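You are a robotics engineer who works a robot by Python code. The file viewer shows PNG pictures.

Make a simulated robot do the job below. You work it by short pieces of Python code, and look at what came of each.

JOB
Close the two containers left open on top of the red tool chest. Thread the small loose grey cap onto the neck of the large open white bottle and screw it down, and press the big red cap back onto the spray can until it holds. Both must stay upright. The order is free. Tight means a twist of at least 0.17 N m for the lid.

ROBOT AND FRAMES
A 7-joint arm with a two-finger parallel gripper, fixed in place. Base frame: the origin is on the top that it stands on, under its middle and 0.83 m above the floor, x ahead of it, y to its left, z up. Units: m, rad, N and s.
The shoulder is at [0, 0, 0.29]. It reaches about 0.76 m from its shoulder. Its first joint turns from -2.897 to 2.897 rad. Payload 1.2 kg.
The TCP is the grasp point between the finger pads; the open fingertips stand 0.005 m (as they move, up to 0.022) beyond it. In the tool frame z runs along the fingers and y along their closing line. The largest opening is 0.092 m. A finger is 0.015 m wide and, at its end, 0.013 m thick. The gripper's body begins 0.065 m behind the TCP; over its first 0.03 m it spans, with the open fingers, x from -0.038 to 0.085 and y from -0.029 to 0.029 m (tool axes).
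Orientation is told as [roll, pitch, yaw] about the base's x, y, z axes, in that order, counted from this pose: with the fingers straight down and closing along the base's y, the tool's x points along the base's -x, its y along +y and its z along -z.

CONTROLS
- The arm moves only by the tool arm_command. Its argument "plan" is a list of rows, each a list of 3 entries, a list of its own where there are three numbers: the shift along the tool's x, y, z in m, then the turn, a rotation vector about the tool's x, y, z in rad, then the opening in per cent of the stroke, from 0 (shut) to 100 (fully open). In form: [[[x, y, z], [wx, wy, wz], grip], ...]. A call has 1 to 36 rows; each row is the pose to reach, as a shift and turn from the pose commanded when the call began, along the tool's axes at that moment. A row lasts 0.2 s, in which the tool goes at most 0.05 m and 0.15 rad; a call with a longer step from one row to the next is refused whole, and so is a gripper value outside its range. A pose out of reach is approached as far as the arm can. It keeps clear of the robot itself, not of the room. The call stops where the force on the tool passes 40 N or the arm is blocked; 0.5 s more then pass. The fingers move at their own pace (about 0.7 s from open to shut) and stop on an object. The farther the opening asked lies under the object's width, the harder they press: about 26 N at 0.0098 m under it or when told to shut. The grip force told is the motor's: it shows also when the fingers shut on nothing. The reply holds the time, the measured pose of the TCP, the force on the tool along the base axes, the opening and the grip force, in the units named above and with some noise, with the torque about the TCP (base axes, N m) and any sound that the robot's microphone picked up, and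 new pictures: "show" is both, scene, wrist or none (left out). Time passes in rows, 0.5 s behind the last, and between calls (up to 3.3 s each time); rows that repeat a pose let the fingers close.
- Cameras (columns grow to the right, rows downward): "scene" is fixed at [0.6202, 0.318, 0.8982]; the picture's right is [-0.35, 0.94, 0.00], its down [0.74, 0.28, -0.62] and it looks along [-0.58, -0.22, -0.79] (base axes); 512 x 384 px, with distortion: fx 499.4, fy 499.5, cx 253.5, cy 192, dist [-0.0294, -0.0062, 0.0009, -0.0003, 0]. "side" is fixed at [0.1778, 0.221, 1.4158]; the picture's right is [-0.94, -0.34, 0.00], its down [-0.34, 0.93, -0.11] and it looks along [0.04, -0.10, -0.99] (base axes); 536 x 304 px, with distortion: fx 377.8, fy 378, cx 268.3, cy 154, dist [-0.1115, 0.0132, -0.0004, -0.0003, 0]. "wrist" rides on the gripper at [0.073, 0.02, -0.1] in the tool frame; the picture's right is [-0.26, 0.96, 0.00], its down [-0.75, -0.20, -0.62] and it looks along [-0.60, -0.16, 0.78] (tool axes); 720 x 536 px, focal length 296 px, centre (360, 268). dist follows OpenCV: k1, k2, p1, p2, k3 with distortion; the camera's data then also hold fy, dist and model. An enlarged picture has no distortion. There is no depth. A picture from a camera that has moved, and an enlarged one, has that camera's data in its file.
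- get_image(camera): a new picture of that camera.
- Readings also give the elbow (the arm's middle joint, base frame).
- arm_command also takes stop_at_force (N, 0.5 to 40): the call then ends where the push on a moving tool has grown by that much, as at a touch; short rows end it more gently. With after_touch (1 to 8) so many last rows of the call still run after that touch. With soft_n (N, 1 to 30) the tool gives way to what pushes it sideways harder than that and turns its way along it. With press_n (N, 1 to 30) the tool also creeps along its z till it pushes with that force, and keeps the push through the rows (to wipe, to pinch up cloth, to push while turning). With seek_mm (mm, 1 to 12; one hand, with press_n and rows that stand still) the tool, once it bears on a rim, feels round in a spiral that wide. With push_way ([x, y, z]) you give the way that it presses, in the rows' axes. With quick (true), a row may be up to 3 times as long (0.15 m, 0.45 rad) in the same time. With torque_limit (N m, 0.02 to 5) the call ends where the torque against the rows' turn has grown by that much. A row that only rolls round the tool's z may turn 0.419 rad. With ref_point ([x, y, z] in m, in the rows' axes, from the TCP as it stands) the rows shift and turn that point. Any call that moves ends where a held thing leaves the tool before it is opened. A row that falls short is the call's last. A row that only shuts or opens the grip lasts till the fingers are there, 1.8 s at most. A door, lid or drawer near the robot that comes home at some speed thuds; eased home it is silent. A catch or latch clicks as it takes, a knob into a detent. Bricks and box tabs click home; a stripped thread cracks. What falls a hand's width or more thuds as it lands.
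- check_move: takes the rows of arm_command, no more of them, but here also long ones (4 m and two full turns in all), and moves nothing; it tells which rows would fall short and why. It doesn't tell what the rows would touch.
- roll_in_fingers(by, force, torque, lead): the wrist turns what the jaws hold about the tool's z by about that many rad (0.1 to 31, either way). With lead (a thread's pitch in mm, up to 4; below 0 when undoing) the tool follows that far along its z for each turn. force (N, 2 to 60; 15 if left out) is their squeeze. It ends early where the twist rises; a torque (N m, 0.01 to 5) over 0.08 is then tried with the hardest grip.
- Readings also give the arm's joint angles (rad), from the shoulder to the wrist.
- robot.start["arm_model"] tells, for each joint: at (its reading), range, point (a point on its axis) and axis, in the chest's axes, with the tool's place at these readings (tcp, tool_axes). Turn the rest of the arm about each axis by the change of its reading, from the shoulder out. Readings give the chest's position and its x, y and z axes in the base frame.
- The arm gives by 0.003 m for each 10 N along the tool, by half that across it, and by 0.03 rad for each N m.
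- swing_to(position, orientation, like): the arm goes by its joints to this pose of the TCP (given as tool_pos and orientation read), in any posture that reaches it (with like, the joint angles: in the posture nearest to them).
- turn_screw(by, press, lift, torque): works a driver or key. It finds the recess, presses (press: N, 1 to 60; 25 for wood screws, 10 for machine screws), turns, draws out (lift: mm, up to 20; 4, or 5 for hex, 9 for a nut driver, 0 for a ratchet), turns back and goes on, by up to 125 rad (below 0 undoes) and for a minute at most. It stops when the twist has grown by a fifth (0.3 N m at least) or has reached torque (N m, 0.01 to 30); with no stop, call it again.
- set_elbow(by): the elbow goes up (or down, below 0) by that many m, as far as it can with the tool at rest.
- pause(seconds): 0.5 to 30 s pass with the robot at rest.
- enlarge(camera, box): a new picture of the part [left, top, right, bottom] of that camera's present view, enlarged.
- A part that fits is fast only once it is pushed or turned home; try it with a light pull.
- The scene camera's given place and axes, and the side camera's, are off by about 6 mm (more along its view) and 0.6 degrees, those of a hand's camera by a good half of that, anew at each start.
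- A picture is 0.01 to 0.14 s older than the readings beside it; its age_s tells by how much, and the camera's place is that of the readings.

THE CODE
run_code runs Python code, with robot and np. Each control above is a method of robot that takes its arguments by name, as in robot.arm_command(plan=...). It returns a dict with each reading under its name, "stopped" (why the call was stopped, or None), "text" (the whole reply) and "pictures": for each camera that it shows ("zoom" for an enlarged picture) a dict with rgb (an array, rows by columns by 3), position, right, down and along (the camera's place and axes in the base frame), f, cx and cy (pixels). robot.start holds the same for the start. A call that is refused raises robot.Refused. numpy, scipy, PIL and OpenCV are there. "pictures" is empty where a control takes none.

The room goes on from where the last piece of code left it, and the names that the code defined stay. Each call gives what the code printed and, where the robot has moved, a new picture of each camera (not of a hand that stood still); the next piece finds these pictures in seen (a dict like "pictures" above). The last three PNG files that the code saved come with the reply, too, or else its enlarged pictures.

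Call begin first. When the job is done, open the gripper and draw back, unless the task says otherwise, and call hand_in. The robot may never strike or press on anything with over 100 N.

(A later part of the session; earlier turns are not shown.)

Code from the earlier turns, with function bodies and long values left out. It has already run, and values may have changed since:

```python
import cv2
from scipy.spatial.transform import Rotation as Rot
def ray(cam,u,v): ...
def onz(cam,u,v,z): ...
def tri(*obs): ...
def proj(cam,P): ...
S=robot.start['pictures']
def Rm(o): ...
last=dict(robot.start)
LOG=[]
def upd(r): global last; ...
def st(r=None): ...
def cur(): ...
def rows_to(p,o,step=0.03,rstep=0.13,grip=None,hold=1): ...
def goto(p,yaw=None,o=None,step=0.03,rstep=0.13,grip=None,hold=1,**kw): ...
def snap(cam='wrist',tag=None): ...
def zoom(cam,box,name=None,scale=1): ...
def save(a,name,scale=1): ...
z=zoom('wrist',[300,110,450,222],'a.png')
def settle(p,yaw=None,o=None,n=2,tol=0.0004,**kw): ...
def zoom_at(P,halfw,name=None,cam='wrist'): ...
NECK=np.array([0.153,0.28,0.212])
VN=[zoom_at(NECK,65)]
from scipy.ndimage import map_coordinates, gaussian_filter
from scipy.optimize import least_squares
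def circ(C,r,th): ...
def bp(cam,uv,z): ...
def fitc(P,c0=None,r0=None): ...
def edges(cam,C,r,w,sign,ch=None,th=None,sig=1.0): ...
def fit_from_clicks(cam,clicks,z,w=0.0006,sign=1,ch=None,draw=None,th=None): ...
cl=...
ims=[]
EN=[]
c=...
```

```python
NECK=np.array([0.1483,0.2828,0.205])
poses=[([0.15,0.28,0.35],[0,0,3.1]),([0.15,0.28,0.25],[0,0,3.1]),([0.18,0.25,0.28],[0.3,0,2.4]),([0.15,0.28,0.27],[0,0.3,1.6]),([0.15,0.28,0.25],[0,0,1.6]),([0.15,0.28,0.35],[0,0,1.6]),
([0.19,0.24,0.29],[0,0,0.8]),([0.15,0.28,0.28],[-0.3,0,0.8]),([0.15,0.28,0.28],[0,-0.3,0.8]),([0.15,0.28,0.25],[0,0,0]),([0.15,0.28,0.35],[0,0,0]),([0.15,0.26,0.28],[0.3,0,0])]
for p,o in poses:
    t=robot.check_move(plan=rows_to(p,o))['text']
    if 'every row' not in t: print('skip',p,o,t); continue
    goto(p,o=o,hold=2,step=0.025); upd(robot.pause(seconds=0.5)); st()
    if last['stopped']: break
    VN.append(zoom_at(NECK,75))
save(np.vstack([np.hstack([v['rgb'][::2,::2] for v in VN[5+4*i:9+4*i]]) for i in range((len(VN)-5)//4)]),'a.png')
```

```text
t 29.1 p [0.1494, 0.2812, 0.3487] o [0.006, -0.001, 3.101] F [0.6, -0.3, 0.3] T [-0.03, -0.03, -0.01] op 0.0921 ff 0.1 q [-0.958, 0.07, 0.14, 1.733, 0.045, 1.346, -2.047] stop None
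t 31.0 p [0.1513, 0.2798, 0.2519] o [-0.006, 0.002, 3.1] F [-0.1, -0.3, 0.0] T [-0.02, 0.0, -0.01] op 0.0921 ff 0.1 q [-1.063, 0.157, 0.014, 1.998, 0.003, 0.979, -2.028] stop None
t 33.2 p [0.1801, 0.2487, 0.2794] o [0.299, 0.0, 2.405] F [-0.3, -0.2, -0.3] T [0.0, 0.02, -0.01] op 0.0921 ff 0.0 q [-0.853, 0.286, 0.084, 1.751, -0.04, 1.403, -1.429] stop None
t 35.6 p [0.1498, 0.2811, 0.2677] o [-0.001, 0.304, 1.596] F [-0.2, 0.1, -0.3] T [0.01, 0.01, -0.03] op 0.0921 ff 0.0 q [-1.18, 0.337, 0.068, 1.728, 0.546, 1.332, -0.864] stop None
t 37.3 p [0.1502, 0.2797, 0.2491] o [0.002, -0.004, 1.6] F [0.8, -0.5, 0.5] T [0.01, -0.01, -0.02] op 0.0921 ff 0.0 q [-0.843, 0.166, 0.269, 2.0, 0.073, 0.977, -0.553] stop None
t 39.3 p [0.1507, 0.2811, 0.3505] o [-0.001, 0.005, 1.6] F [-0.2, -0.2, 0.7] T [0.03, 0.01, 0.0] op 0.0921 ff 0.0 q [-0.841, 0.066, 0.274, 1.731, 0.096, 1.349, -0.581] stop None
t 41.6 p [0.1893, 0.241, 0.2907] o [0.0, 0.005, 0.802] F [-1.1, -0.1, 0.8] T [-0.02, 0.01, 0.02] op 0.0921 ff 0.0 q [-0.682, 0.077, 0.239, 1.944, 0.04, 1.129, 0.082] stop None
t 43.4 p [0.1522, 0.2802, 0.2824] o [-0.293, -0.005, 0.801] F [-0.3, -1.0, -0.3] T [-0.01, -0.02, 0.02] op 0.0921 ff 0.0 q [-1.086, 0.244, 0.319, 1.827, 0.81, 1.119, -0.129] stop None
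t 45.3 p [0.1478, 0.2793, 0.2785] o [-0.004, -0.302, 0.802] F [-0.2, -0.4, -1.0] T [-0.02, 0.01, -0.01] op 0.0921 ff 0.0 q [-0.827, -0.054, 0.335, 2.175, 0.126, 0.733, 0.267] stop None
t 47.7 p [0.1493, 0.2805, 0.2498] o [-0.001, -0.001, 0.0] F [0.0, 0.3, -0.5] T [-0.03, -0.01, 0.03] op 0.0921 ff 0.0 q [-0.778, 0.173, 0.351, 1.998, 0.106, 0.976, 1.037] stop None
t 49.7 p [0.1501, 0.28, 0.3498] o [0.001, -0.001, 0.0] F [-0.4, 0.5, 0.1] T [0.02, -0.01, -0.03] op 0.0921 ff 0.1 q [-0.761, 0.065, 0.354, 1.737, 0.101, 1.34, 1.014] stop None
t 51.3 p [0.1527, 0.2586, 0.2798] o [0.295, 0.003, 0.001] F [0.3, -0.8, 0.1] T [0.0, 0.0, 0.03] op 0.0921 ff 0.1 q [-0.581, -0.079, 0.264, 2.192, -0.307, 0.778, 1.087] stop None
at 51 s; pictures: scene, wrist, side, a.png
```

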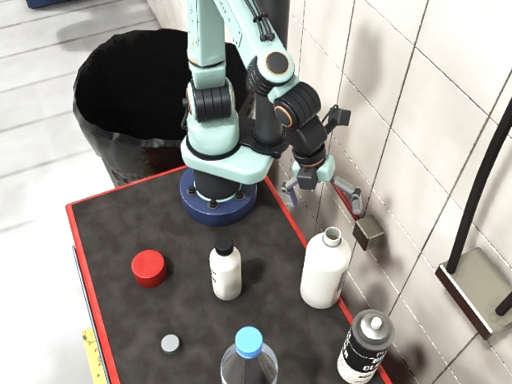

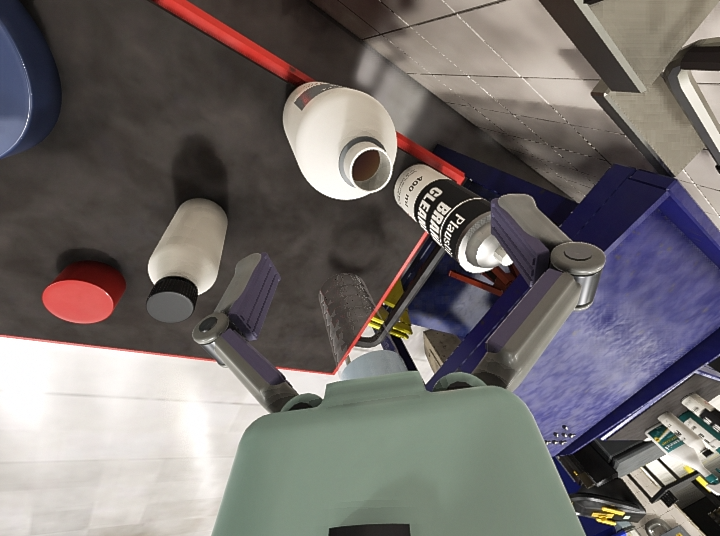

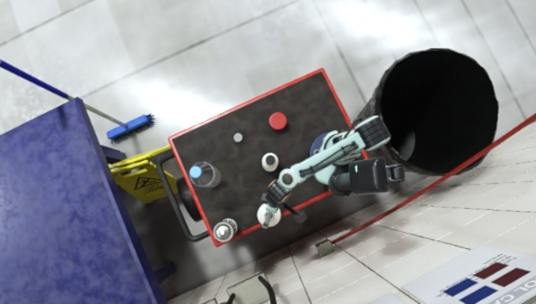

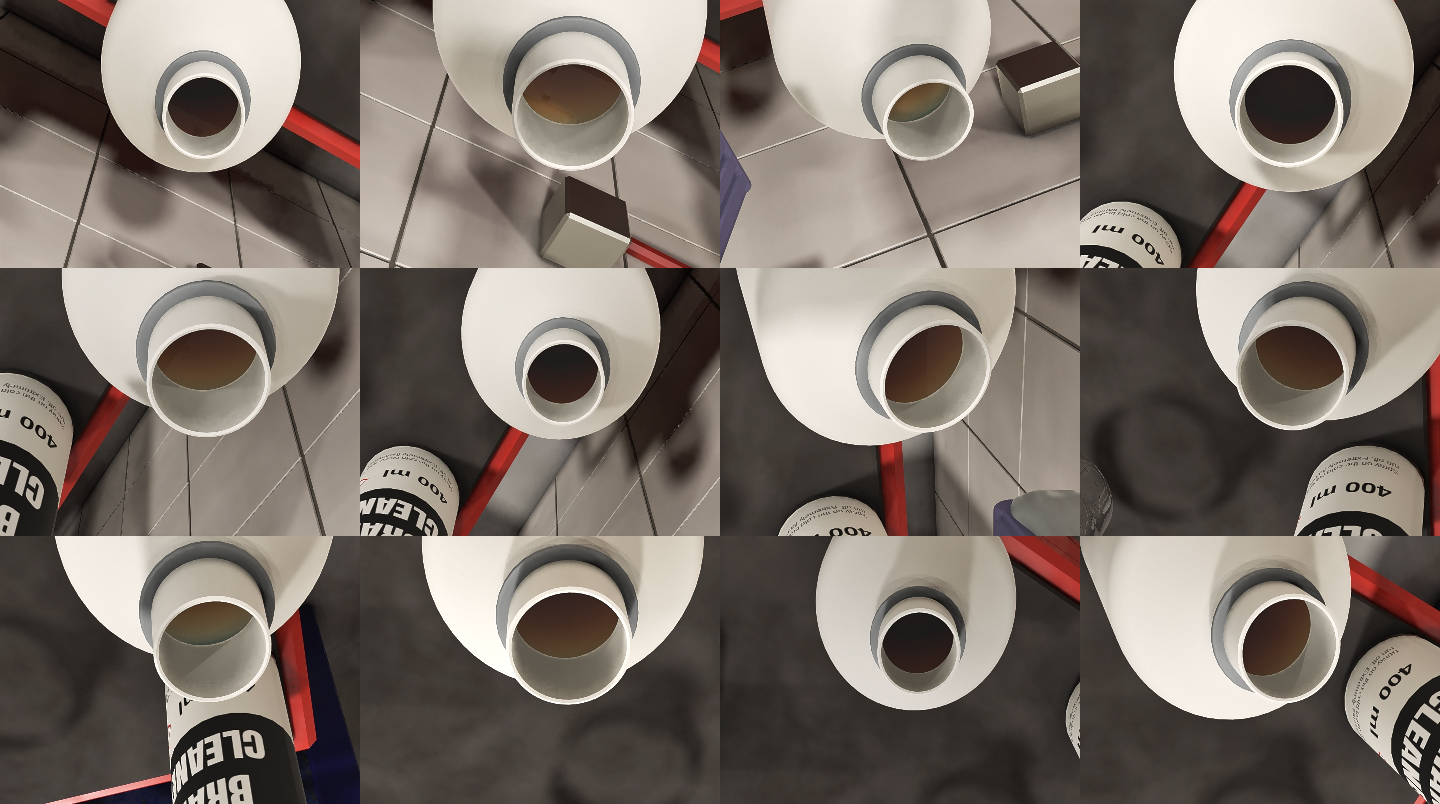

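```python
# centre clicks (half-size mosaic) and half widths
cen=[(204,117,36),(573,115,55),(928,120,41),(1290,112,47),(208,380,56),(563,381,35),(935,374,48),(1293,374,50),(214,648,53),(569,646,55),(918,650,36),(1292,648,45)]
def autofit(cam,uv0,z,rr,span=0.003):
    g=gaussian_filter(cam['rgb'].astype(float).mean(2),1.2); c0=bp(cam,np.array([uv0],float),z)[0]
    th=np.linspace(0,2*np.pi,60,endpoint=False); best=(-1e9,)
    for r in rr:
        for dx in np.arange(-span,span+1e-9,0.0003):
            for dy in np.arange(-span,span+1e-9,0.0003):
                C=c0+[dx,dy,0]; a=proj(cam,circ(C,r+0.0003,th)); b=proj(cam,circ(C,r-0.0003,th))
                d=map_coordinates(g,[a[:,1]-.5,a[:,0]-.5],order=1)-map_coordinates(g,[b[:,1]-.5,b[:,0]-.5],order=1)
                s=np.clip(d,-25,25).sum()
                if s>best[0]: best=(s,C,r)
    return proj(cam,circ(best[1],best[2],np.arange(4)*np.pi/2))
ims=[];EN=EN[:5]
x,e,uv,im=fit_from_clicks(VN[0],autofit(VN[0],(345,170),0.212,np.arange(0.0114,0.0127,0.0003)),0.212) if False else (None,)*4
for i,(u,v,h) in enumerate(cen):
    c=VN[5+i]; uv0=((u-360*(i%4))*2,(v-268*(i//4))*2)
    k=autofit(c,uv0,0.212,np.arange(0.0112,0.0127,0.0003),0.0021)
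    x,e,uv,im=fit_from_clicks(c,k,0.212); print(x,e,len(uv)); ims.append(im); EN.append(uv)
save(np.vstack([np.hstack([cv2.resize(v,(360,268),interpolation=cv2.INTER_AREA) for v in ims[4*i:4+4*i]]) for i in range(3)]),'a.png')
CP=np.array([0.073,0.02,-0.1])
def axes(c): return np.stack([c['right'],c['down'],c['along']],1)
_A=np.mean([Rm(c['orientation']).T@axes(c) for c in VN],0); U,_,Vt=np.linalg.svd(_A); CA=U@Vt; print(CA)
def corr(c,m,mode='cam'):
    d=dict(c)
    if mode=='cam': A=axes(c); R=A@CA.T; p=np.array(c['position'])-R@CP
    else: R=Rm(c['orientation']); p=np.array(c['tool_pos'])
    A=R@Rot.from_rotvec(m[3:6]).as_matrix()@CA
    d['position']=p+R@(CP+m[:3]); d['right'],d['down'],d['along']=A.T
    if len(m)>6: d['f']=c['f']*(1+m[6])
    d['tp']=p; d['tR']=R
    return d
for mode in['cam','tcp']:
  for nm in (6,7):
    def res(x):
        return np.concatenate([(np.linalg.norm(bp(corr(c,x[4:],mode),uv[::4],x[2])[:,:2]-x[:2],axis=1)-x[3]) for c,uv in zip(VN[1:],EN[1:])])
    s=least_squares(res,[0.148,0.283,0.205,0.012]+[0]*nm,x_scale=1e-3)
    print(mode,s.x,'rms',s.fun.std())
    if nm==6:
        globals()['M_'+mode]=s.x[4:]
        print(np.array([fitc(bp(corr(c,s.x[4:],mode),uv,s.x[2]))[0]-s.x[[0,1,3]] for c,uv in zip(VN[1:],EN[1:])]).T*1000)
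```

```text
[0.1535 0.2735 0.012 ] 2.3617969161776088e-05 179
[0.1539 0.2741 0.012 ] 2.1374024224952125e-05 179
[0.1465 0.2728 0.0122] 3.534323899520488e-05 180
[0.1402 0.2776 0.0121] 2.1348428733080314e-05 176
[0.1412 0.2758 0.012 ] 2.532225840516395e-05 180
[0.1397 0.2763 0.0121] 1.9956625961073567e-05 178
[0.1387 0.2829 0.0121] 1.805059320123502e-05 180
[0.1355 0.2837 0.0118] 2.5633011988582602e-05 175
[0.137  0.2834 0.0119] 2.5797870991260165e-05 180
[0.1413 0.2904 0.012 ] 2.0856191138792814e-05 179
[0.1422 0.2904 0.012 ] 2.2682485735773215e-05 178
[0.1431 0.2902 0.0122] 1.8067979556979016e-05 180
[[-0.2614 -0.7533 -0.6035]
 [ 0.9652 -0.204  -0.1634]
 [-0.     -0.6252  0.7804]]
cam [ 0.1482  0.2826  0.2081  0.0123 -0.0039 -0.0068 -0.0001  0.0041 -0.0035
  0.0109] rms 0.0005332831370638253
[[ 1.594  -0.247  -0.3324 -0.7558 -0.1889 -0.36   -0.1069  0.4792  1.2455
   0.0886  0.2364 -1.0216  0.2613 -0.6653 -0.1745 -0.0115]
 [ 0.3023  0.3738  0.5451  0.09   -0.195   0.2432 -0.0178  0.0375 -0.1875
  -0.2591 -0.0267 -0.1263  0.5335 -0.5587 -0.8627  0.0828]
 [-0.0663  0.0276 -0.0061 -0.0198 -0.0768  0.0274  0.0044 -0.0217  0.0051
   0.012   0.0108 -0.0583  0.0168 -0.0071 -0.0796 -0.0005]]
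cam [ 0.1482  0.2826  0.2081  0.0123 -0.0038 -0.0068 -0.0003  0.004  -0.0032
  0.0109  0.0011] rms 0.0005332767017365667
tcp [ 0.1485  0.2816  0.2091  0.0123 -0.0049 -0.0075 -0.0008  0.0035  0.002
  0.0093] rms 0.00047027764938481194
[[ 0.0926  0.9641 -0.4161 -0.4724  0.3007  0.1658  0.0306  0.2162 -0.3708
   0.7588 -0.6755  0.596  -0.2444 -1.0954 -0.1973  0.3567]
 [ 0.2622 -0.454  -0.4539  0.3552 -0.6347  0.2101 -0.1608  0.2935 -0.0409
   0.205   0.1488 -0.0911  0.7782  0.1833  0.1719 -0.7589]
 [ 0.0199  0.0327 -0.0239  0.0702 -0.0455  0.0242  0.0257 -0.082  -0.0703
  -0.0485 -0.0278  0.0532  0.0133  0.0075 -0.0528 -0.0664]]
tcp [ 0.1485  0.2816  0.2091  0.0123 -0.0043 -0.0074 -0.0023  0.0025  0.0046
  0.0093  0.01  ] rms 0.0004697286455083555
at 51 s; pictures: a.png
```

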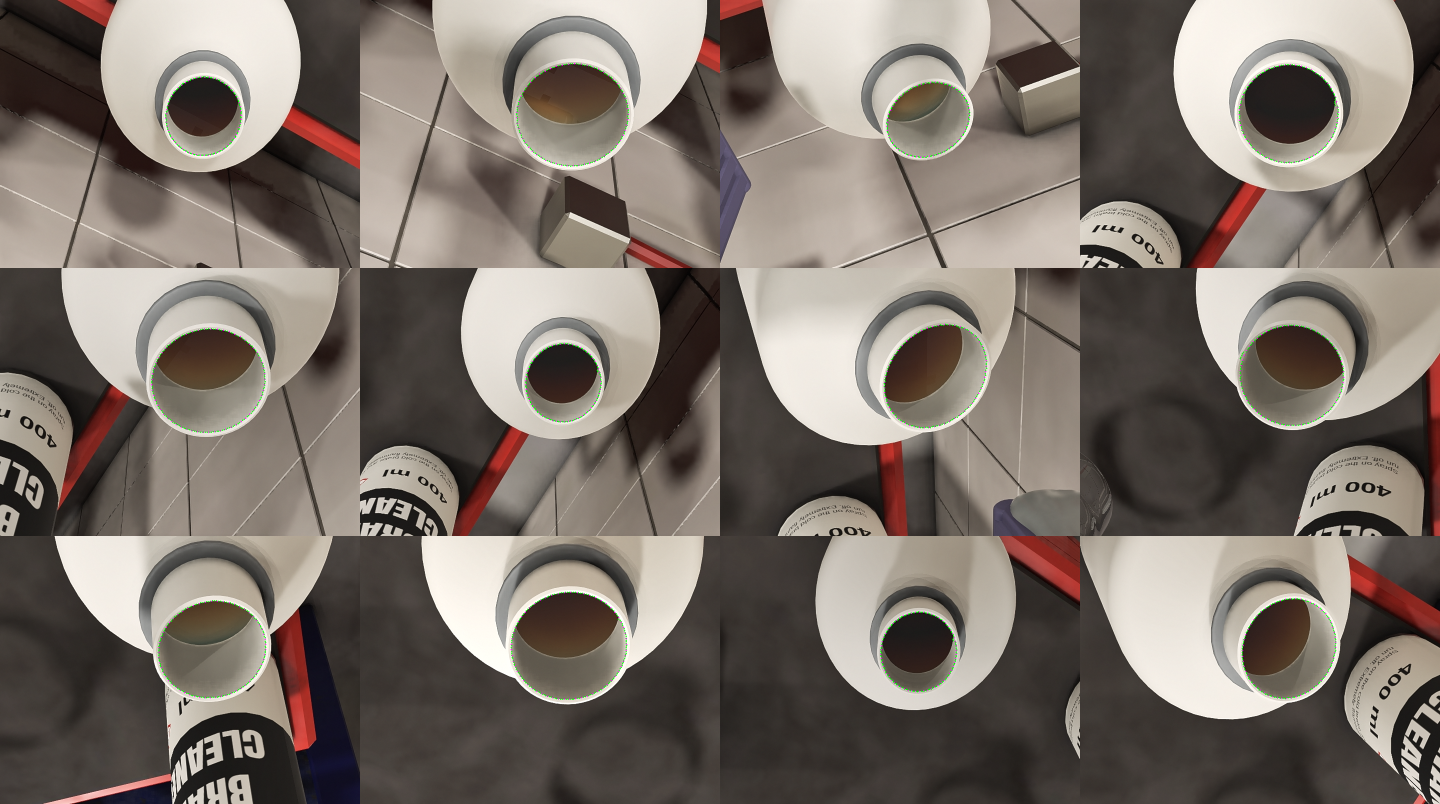

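```python
def pose_of(c):
    A=axes(c); R1=A@CA.T; p1=np.array(c['position'])-R1@CP
    R2=Rm(c['orientation']); p2=np.array(c['tool_pos'])
    return (p1+p2)/2, Rot.from_matrix(np.stack([R1,R2])).mean().as_matrix()
def cc(c,m=None):
    m=M if m is None else m
    d=dict(c); p,R=pose_of(c); A=R@Rot.from_rotvec(m[3:6]).as_matrix()@CA
    d['position']=p+R@(CP+m[:3]); d['right'],d['down'],d['along']=A.T; d['tp']=p; d['tR']=R
    return d
res=lambda x: np.concatenate([(np.linalg.norm(bp(cc(c,x[4:]),uv[::4],x[2])[:,:2]-x[:2],axis=1)-x[3]) for c,uv in zip(VN[1:],EN[1:])])
s=least_squares(res,[0.148,0.283,0.205,0.012]+[0]*6,x_scale=1e-3); print(s.x,s.fun.std()); M=s.x[4:].copy(); NECK=s.x[:3].copy()
def zoom_at(P,halfw,name=None):
    c=snap('wrist'); c['tool_pos']=last['tool_pos']; c['orientation']=last['orientation']
    u,v=proj(cc(c),P)[0]; H,W=c['rgb'].shape[:2]; hw=halfw; hh=halfw*H/W
    u=np.clip(u,hw,W-hw); v=np.clip(v,hh,H-hh)
    z=zoom('wrist',[u-hw,v-hh,u+hw,v+hh],name); z['tool_pos']=last['tool_pos']; z['orientation']=last['orientation']; z['q']=last['joint angles']; z['full']=c
    return z
def rest(): upd(robot.pause(seconds=0.5))
def mosaic(ims,name,nc=2,sc=1):
    ims=[cv2.resize(i,None,fx=sc,fy=sc,interpolation=cv2.INTER_AREA) if sc!=1 else i for i in ims]
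    while len(ims)%nc: ims.append(ims[0]*0)
    save(np.vstack([np.hstack(ims[i:i+nc]) for i in range(0,len(ims),nc)]),name)
CAN=np.array([0.271,0.383,0.185]); VC=[]
goto([0.16,0.28,0.30],0,hold=0)
for p,y in [([0.271,0.383,0.275],-1.0),([0.271,0.383,0.26],0.5),([0.271,0.383,0.26],2.1),([0.271,0.383,0.275],3.1)]:
    goto(p,y,hold=2,step=0.025); rest(); st()
    if last['stopped']: break
    VC.append(zoom_at(CAN,100))
mosaic([c['rgb'] for c in VC],'a.png')
```

```text
[ 0.1484  0.2821  0.2086  0.0123 -0.0044 -0.0071 -0.0004  0.0038 -0.0007
  0.0103] 0.0003540891434926693
t 55.4 p [0.2704, 0.3804, 0.2758] o [-0.007, -0.002, -1.001] F [-1.3, -0.8, -0.4] T [0.0, 0.0, 0.02] op 0.0921 ff 0.1 q [-0.911, 0.682, 0.197, 1.096, 0.578, 1.344, 1.501] stop None
t 58.8 p [0.2706, 0.3841, 0.26] o [-0.002, -0.002, 0.499] F [0.6, -0.4, -0.3] T [0.04, 0.0, 0.01] op 0.0921 ff 0.0 q [-0.967, 0.665, -0.028, 1.182, -0.056, 1.295, 0.499] stop None
t 62.4 p [0.2716, 0.384, 0.2588] o [0.001, -0.004, 2.101] F [-0.4, 0.2, -0.1] T [0.01, -0.01, 0.04] op 0.0921 ff 0.1 q [-1.037, 0.716, -0.298, 1.108, -0.716, 1.269, -0.599] stop None
t 65.0 p [0.2717, 0.3827, 0.2732] o [0.002, 0.002, 3.097] F [0.3, -0.3, -0.5] T [-0.01, 0.0, -0.02] op 0.0921 ff 0.1 q [-0.993, 0.789, -0.335, 0.906, -1.192, 1.321, -1.164] stop None
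at 65 s; pictures: scene, wrist, side, a.png
```

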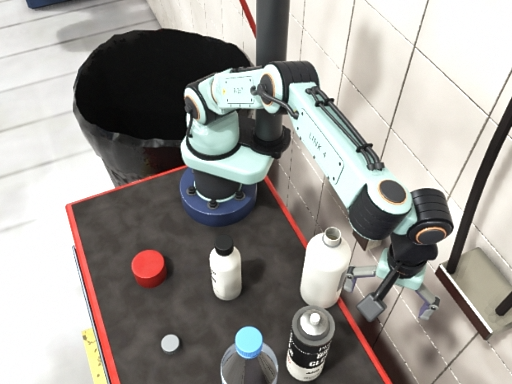

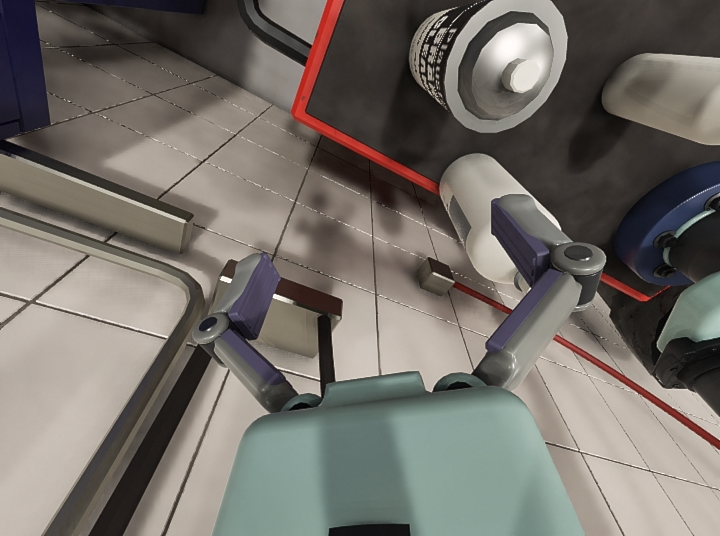

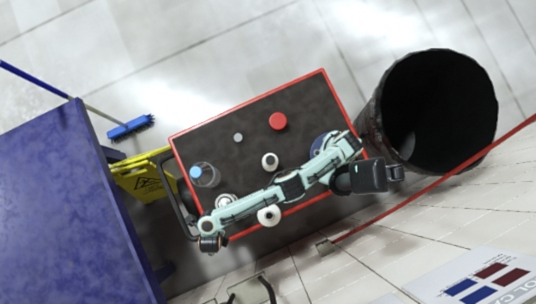

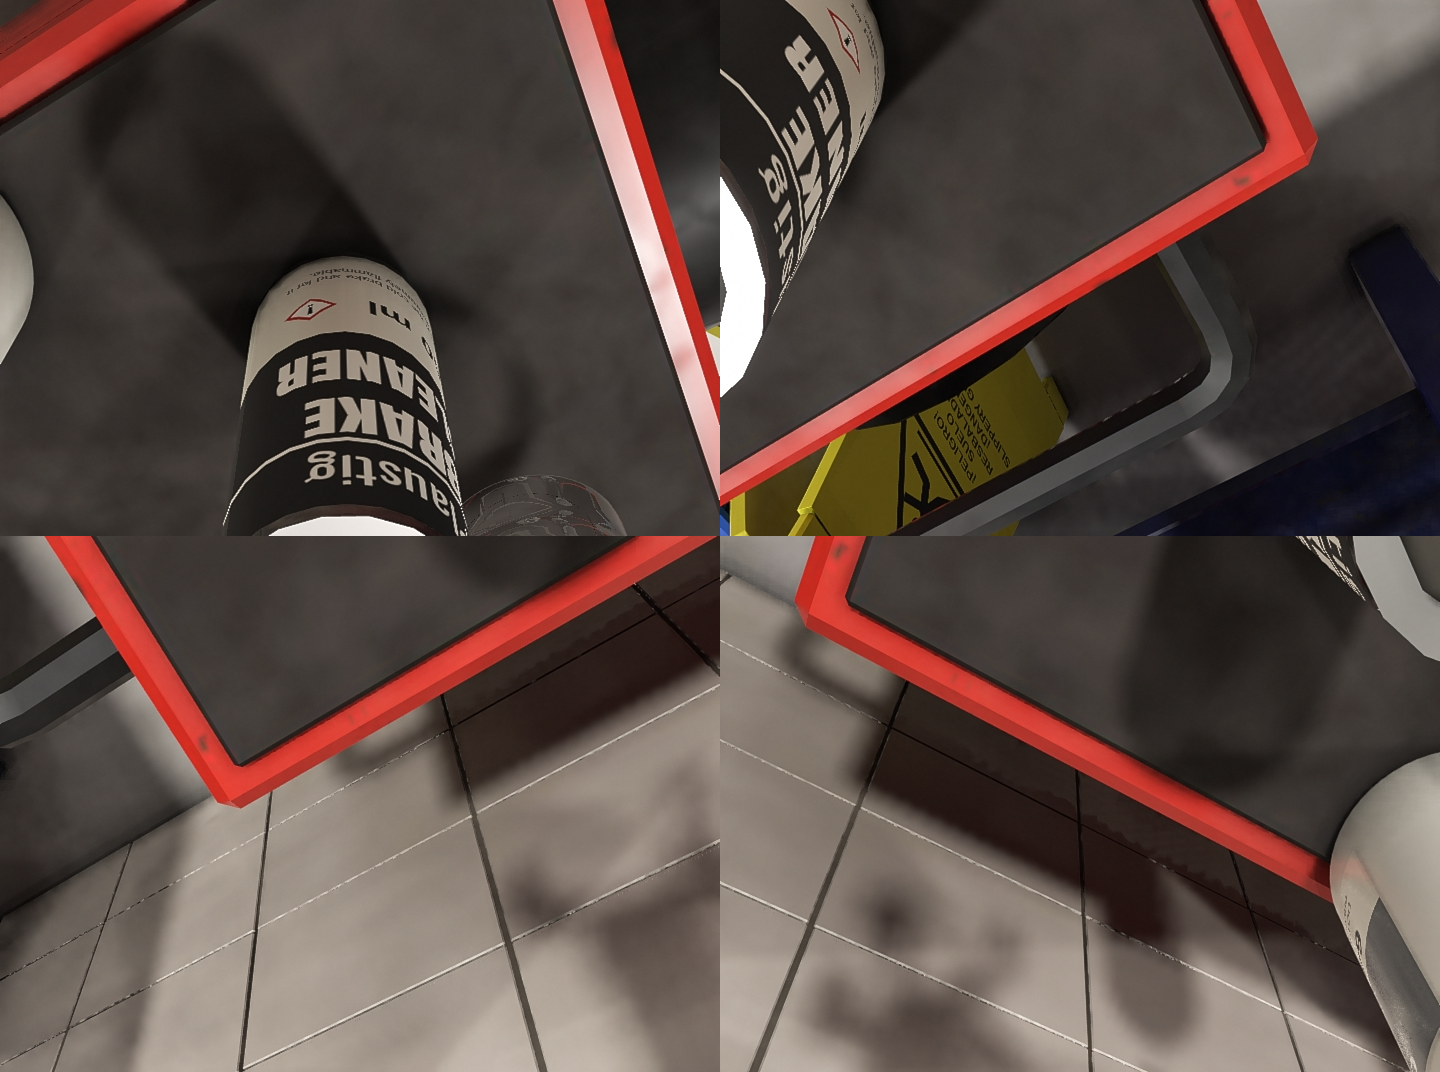

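```python
print(last['text'])
mosaic([c['full']['rgb'] for c in VC],'a.png')
za=zoom('scene',[250,280,390,384],'b.png',2)
sc=snap('scene'); d=np.abs(sc['rgb'].astype(int)-S['scene']['rgb']).max(2).astype(np.uint8)
save(np.hstack([sc['rgb'],np.dstack([np.clip(d.astype(int)*2,0,255).astype(np.uint8)]*3)]),'c.png')
```

```text
clock: 65.0
tool_pos: [0.2717, 0.3827, 0.2732]
orientation: [0.002, 0.002, 3.097]
ft_force: [0.3, -0.3, -0.5]
mean force: [0.11, 0.6, -0.03]
wrist_torque: [-0.01, 0.0, -0.02]
opening: 0.0921
finger_force: 0.1
joint angles: [-0.993, 0.789, -0.335, 0.906, -1.192, 1.321, -1.164]
elbow: [0.131, 0.1836, 0.474]
chest position: [0.0, 0.0002, 0.2904]
chest axes: [[1.0, 0.0, 0.0], [0.0, 1.0, 0.0], [0.0, 0.0, 1.0]]
at 65 s; pictures: a.png, b.png, c.png
```

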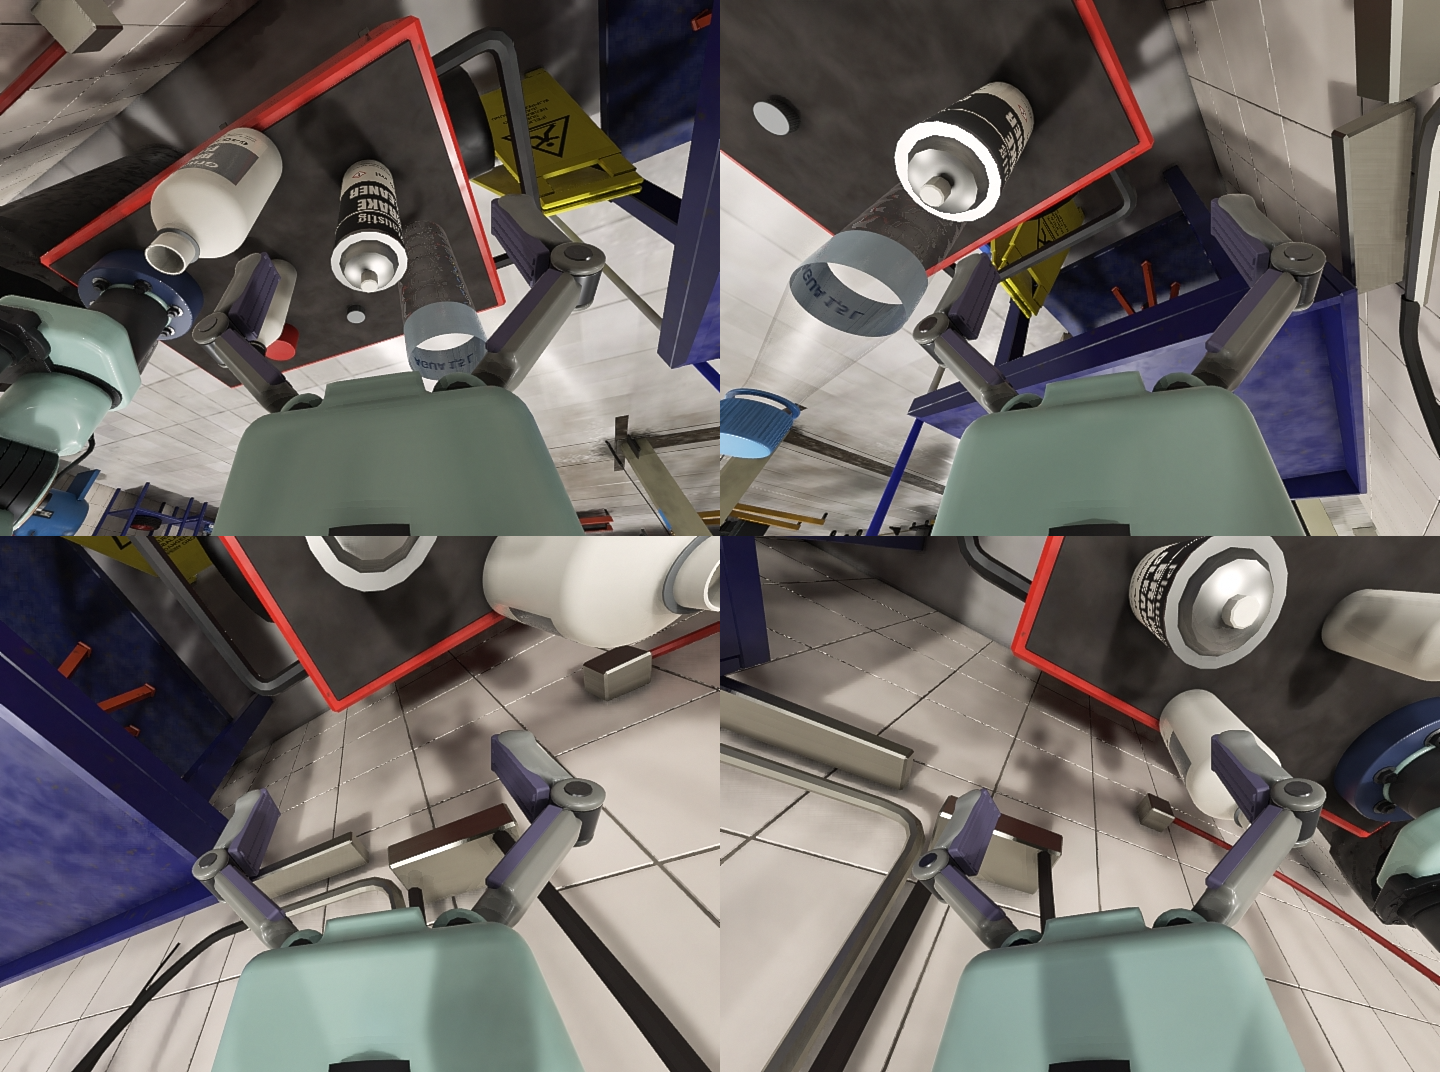

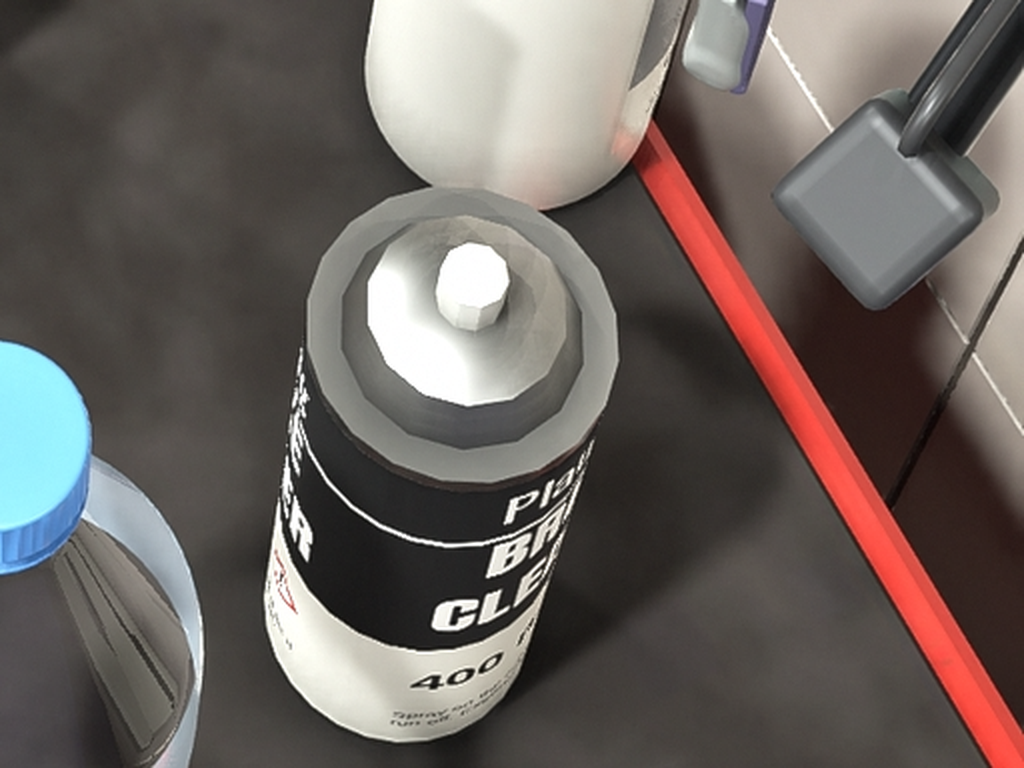

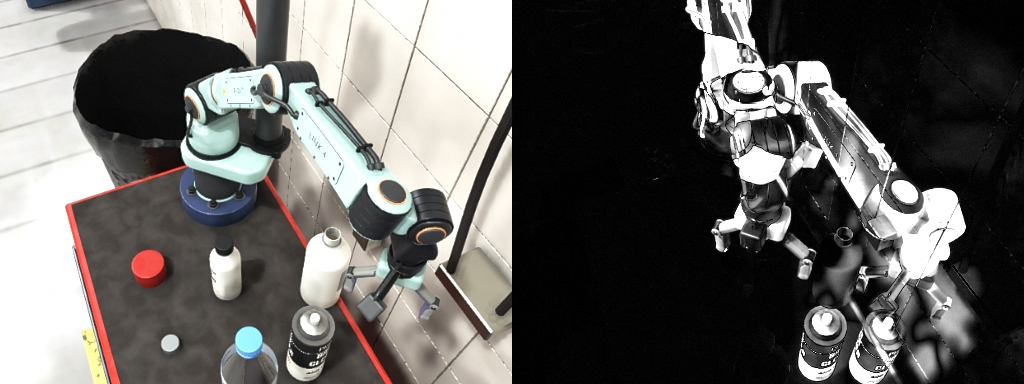

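```python
F=[cc(c['full']) for c in VC]
p,e=tri((F[0],370,286),(F[1],931-720,194),(F[3],1248-720,609-536)); print('nozzle',p,e)
print('with scene',tri((F[0],370,286),(F[1],211,194),(F[3],528,73),(za,473/2,275/2)))
print('neck proj',proj(F[0],NECK), 'seen (164,258)')
print('blue',tri((F[1],740-720,445),(S['scene'],249,340)))
print('grey',tri((F[0],355,317),(F[1],771-720,118),(cc(dict(S['wrist'],tool_pos=robot.start['tool_pos'],orientation=robot.start['orientation'])),271,140)))
CAN=p.copy()
```

```text
nozzle [0.2973 0.2937 0.1986] [0.0009, 0.0009, 0.0002]
with scene (array([0.2974, 0.2935, 0.1982]), [0.001, 0.0009, 0.0001, 0.0003])
neck proj [[166.7298 259.8104]] seen (164,258)
blue (array([0.4026, 0.2301, 0.2999]), [0.0009, 0.0009])
grey (array([0.3497, 0.0593, 0.019 ]), [0.001, 0.0017, 0.0017])
at 65 s; pictures: none, as the robot has not moved
```

```python
def upd(r):
    global last
    last=r; LOG.append(r['text'])
    for l in r['text'].split('\n'):
        if not l.startswith(('clock','tool_pos','orientation','ft_force','wrist_torque','opening','finger_force','joint angles','elbow','chest','joints allow','mean force')): print('  >>',l)
    return r
VC=[]
goto([0.271,0.383,0.33],3.1,hold=0)
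for p,y in [([0.297,0.294,0.33],2.6),([0.297,0.294,0.33],1.0),([0.297,0.294,0.33],-1.5),([0.297,0.294,0.33],-0.55),([0.297,0.294,0.25],-0.55)]:
    goto(p,y,hold=2,step=0.025); rest(); st()
    if last['stopped']: break
    VC.append(zoom_at(CAN-[0,0,0.02],70 if p[2]>0.3 else 100))
mosaic([c['rgb'] for c in VC[:3]+VC[4:]],'a.png')
```

```text
t 67.9 p [0.2961, 0.2918, 0.3313] o [-0.005, -0.007, 2.602] F [-0.7, 0.0, -0.3] T [-0.01, 0.02, 0.03] op 0.0921 ff 0.0 q [-0.869, 0.518, -0.36, 1.171, -1.103, 1.368, -0.953] stop None
t 71.5 p [0.2966, 0.2954, 0.3292] o [-0.002, 0.005, 1.0] F [-1.2, 0.0, 0.5] T [0.01, 0.01, -0.01] op 0.0921 ff 0.1 q [-0.834, 0.443, -0.145, 1.292, -0.358, 1.405, 0.058] stop None
t 76.5 p [0.2971, 0.293, 0.3302] o [0.002, -0.001, -1.5] F [0.4, 0.5, -1.5] T [-0.04, -0.01, 0.0] op 0.0921 ff 0.1 q [-0.696, 0.475, 0.276, 1.244, 0.77, 1.388, 1.681] stop None
t 79.1 p [0.2975, 0.2938, 0.3289] o [0.002, -0.004, -0.551] F [0.9, 0.3, 0.8] T [0.02, 0.01, 0.05] op 0.0921 ff 0.1 q [-0.733, 0.435, 0.141, 1.304, 0.363, 1.395, 1.056] stop None
t 80.9 p [0.2971, 0.2964, 0.2512] o [0.002, -0.004, -0.553] F [-0.2, 0.1, 0.4] T [0.02, -0.02, -0.04] op 0.0921 ff 0.0 q [-0.654, 0.496, 0.232, 1.511, 0.265, 1.129, 1.169] stop None
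at 81 s; pictures: scene, wrist, side, a.png
```

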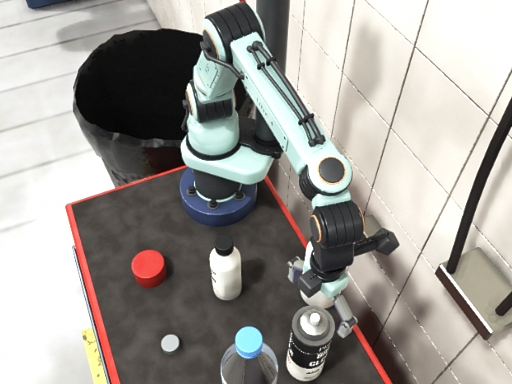

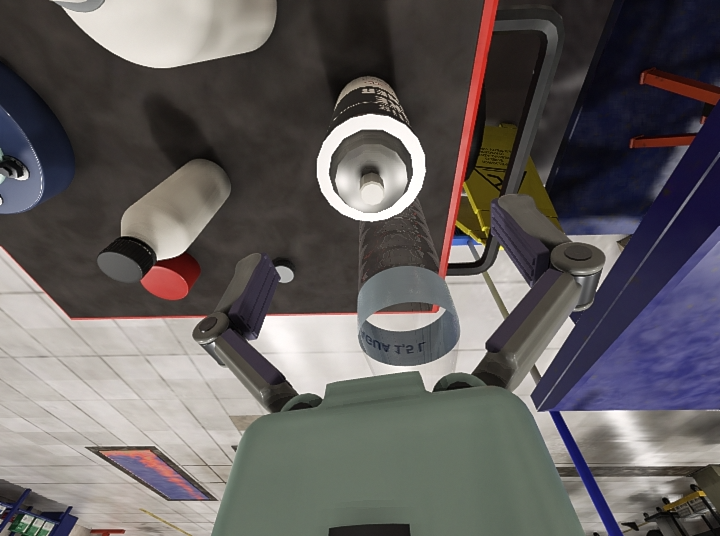

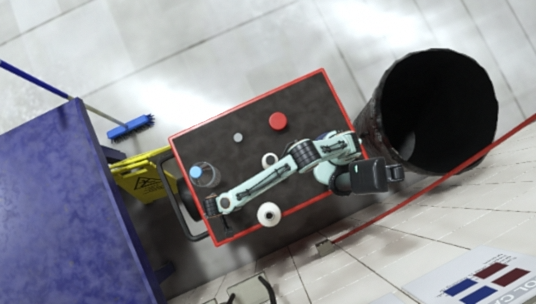

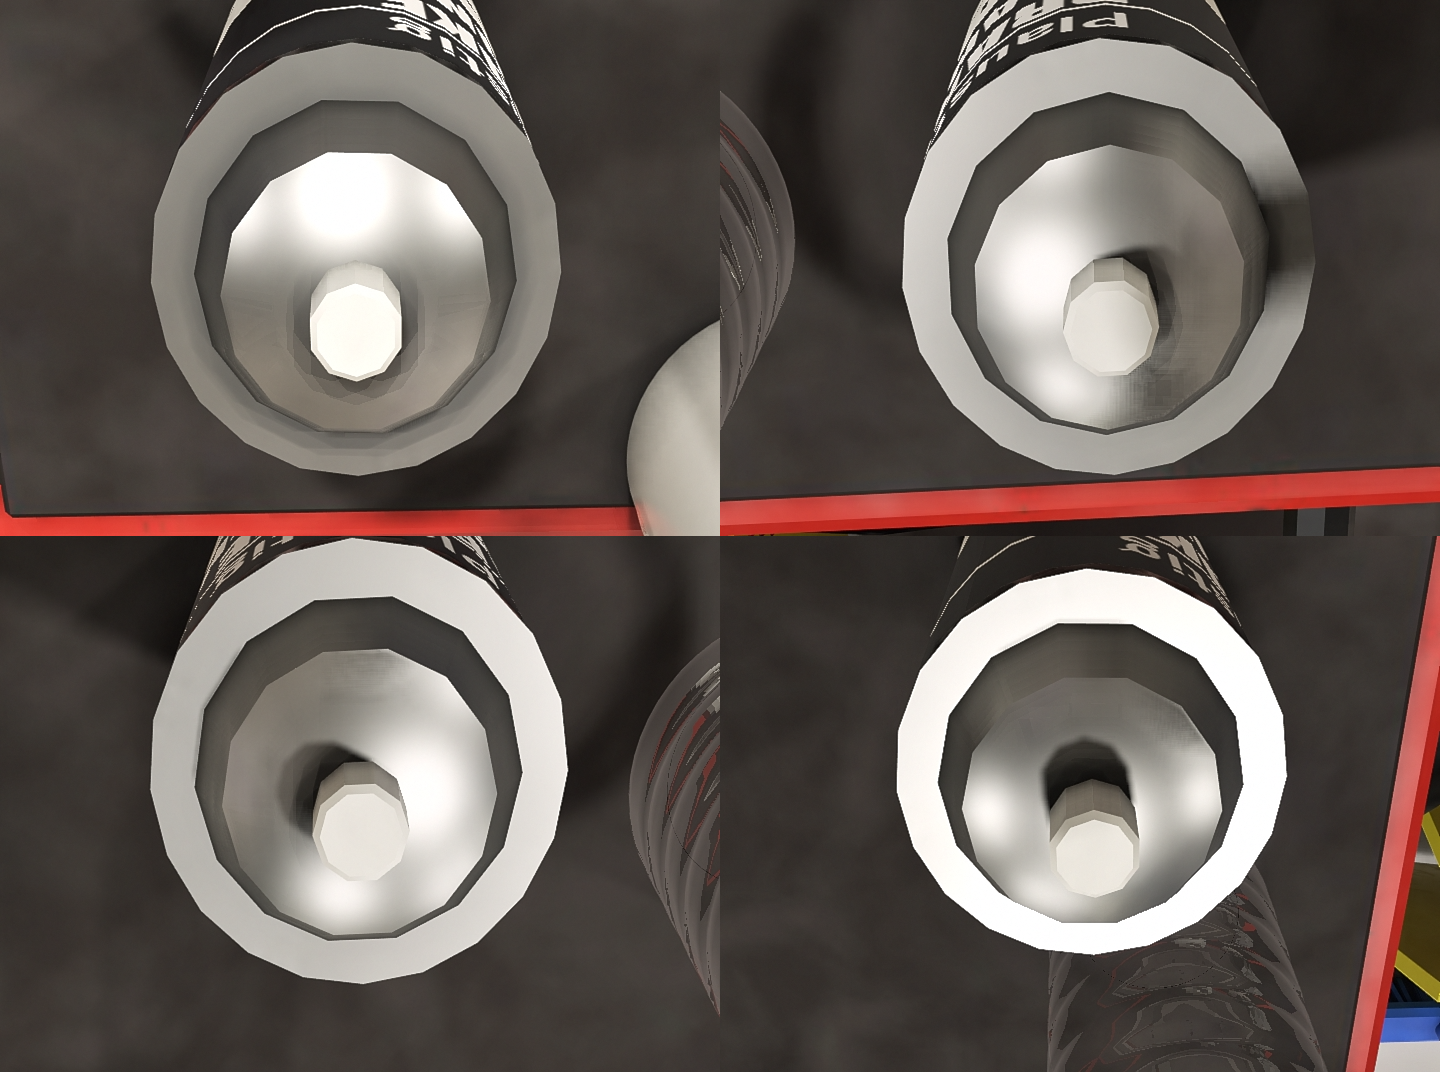

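```python
def multi(views,clicks,z0,w=0.001,sign=-1,ch=None,name=None,th=None):
    E=[];ims=[];V=[cc(c) for c in views]
    for c,k in zip(V,clicks):
        x,e,uv,im=fit_from_clicks(c,k,z0,w,sign,ch,th=th); uv=edges(c,[x[0],x[1],z0],x[2],w,sign,ch,th); E.append(uv); ims.append(im)
    s=least_squares(lambda y:np.concatenate([np.linalg.norm(bp(c,uv,y[2])[:,:2]-y[:2],axis=1)-y[3] for c,uv in zip(V,E)]),[x[0],x[1],z0,x[2]],x_scale=1e-3,loss='soft_l1',f_scale=0.0007)
    print('fit',s.x,'per view (mm)\n',np.array([fitc(bp(c,uv,s.x[2]))[0]-s.x[[0,1,3]] for c,uv in zip(V,E)]).T*1000)
    if name: mosaic(ims,name)
    return s.x
vs=VC[:3]+VC[4:]
CANR=multi(vs,[[(352,43),(151,275),(358,475),(561,271)],[(386,40),(182,285),(395,474),(595,262)],[(354,2),(150,239),(362,448),(568,234)],[(369,33),(177,245),(373,419),(567,238)]],0.175,name='a.png')
V=[cc(c) for c in vs]
print('nozzle top',tri((V[0],356,332),(V[1],391,331),(V[2],361,300),(V[3],375,323)))
goto([0.297,0.294,0.34],hold=0)
goto([0.23,0.10,0.34],0.0,hold=0)
RED=np.array([0.228,-0.047,0.04]); VR=[]
for p,y in [([0.228,-0.047,0.22],0.0),([0.228,-0.047,0.12],1.3)]:
    goto(p,y,hold=2,step=0.025); rest(); st()
    if last['stopped']: break
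    VR.append(zoom_at(RED,70 if p[2]>0.2 else 110))
mosaic([c['rgb'] for c in VR],'b.png')
```

```text
fit [0.2968 0.2967 0.1744 0.0328] per view (mm)
 [[-0.0829 -0.8603  0.6623  0.0281]
 [-0.496   1.0387  0.1185 -0.227 ]
 [-0.1184 -0.0738 -0.0458  0.0785]]
nozzle top (array([0.2968, 0.2966, 0.2028]), [0.0007, 0.0013, 0.0004, 0.0005])
t 86.7 p [0.227, -0.048, 0.2177] o [0.001, 0.0, -0.001] F [-0.8, -0.4, -0.2] T [0.0, -0.02, -0.01] op 0.0921 ff 0.0 q [0.002, -0.04, -0.202, 2.386, 0.012, 0.794, -0.215] stop None
t 89.8 p [0.2283, -0.0475, 0.1196] o [0.005, 0.0, 1.295] F [0.8, 0.0, 0.1] T [0.01, -0.01, -0.03] op 0.0921 ff 0.0 q [-0.023, 0.309, -0.265, 2.492, -0.084, 0.354, -1.496] stop None
at 90 s; pictures: scene, wrist, side, a.png, b.png
```

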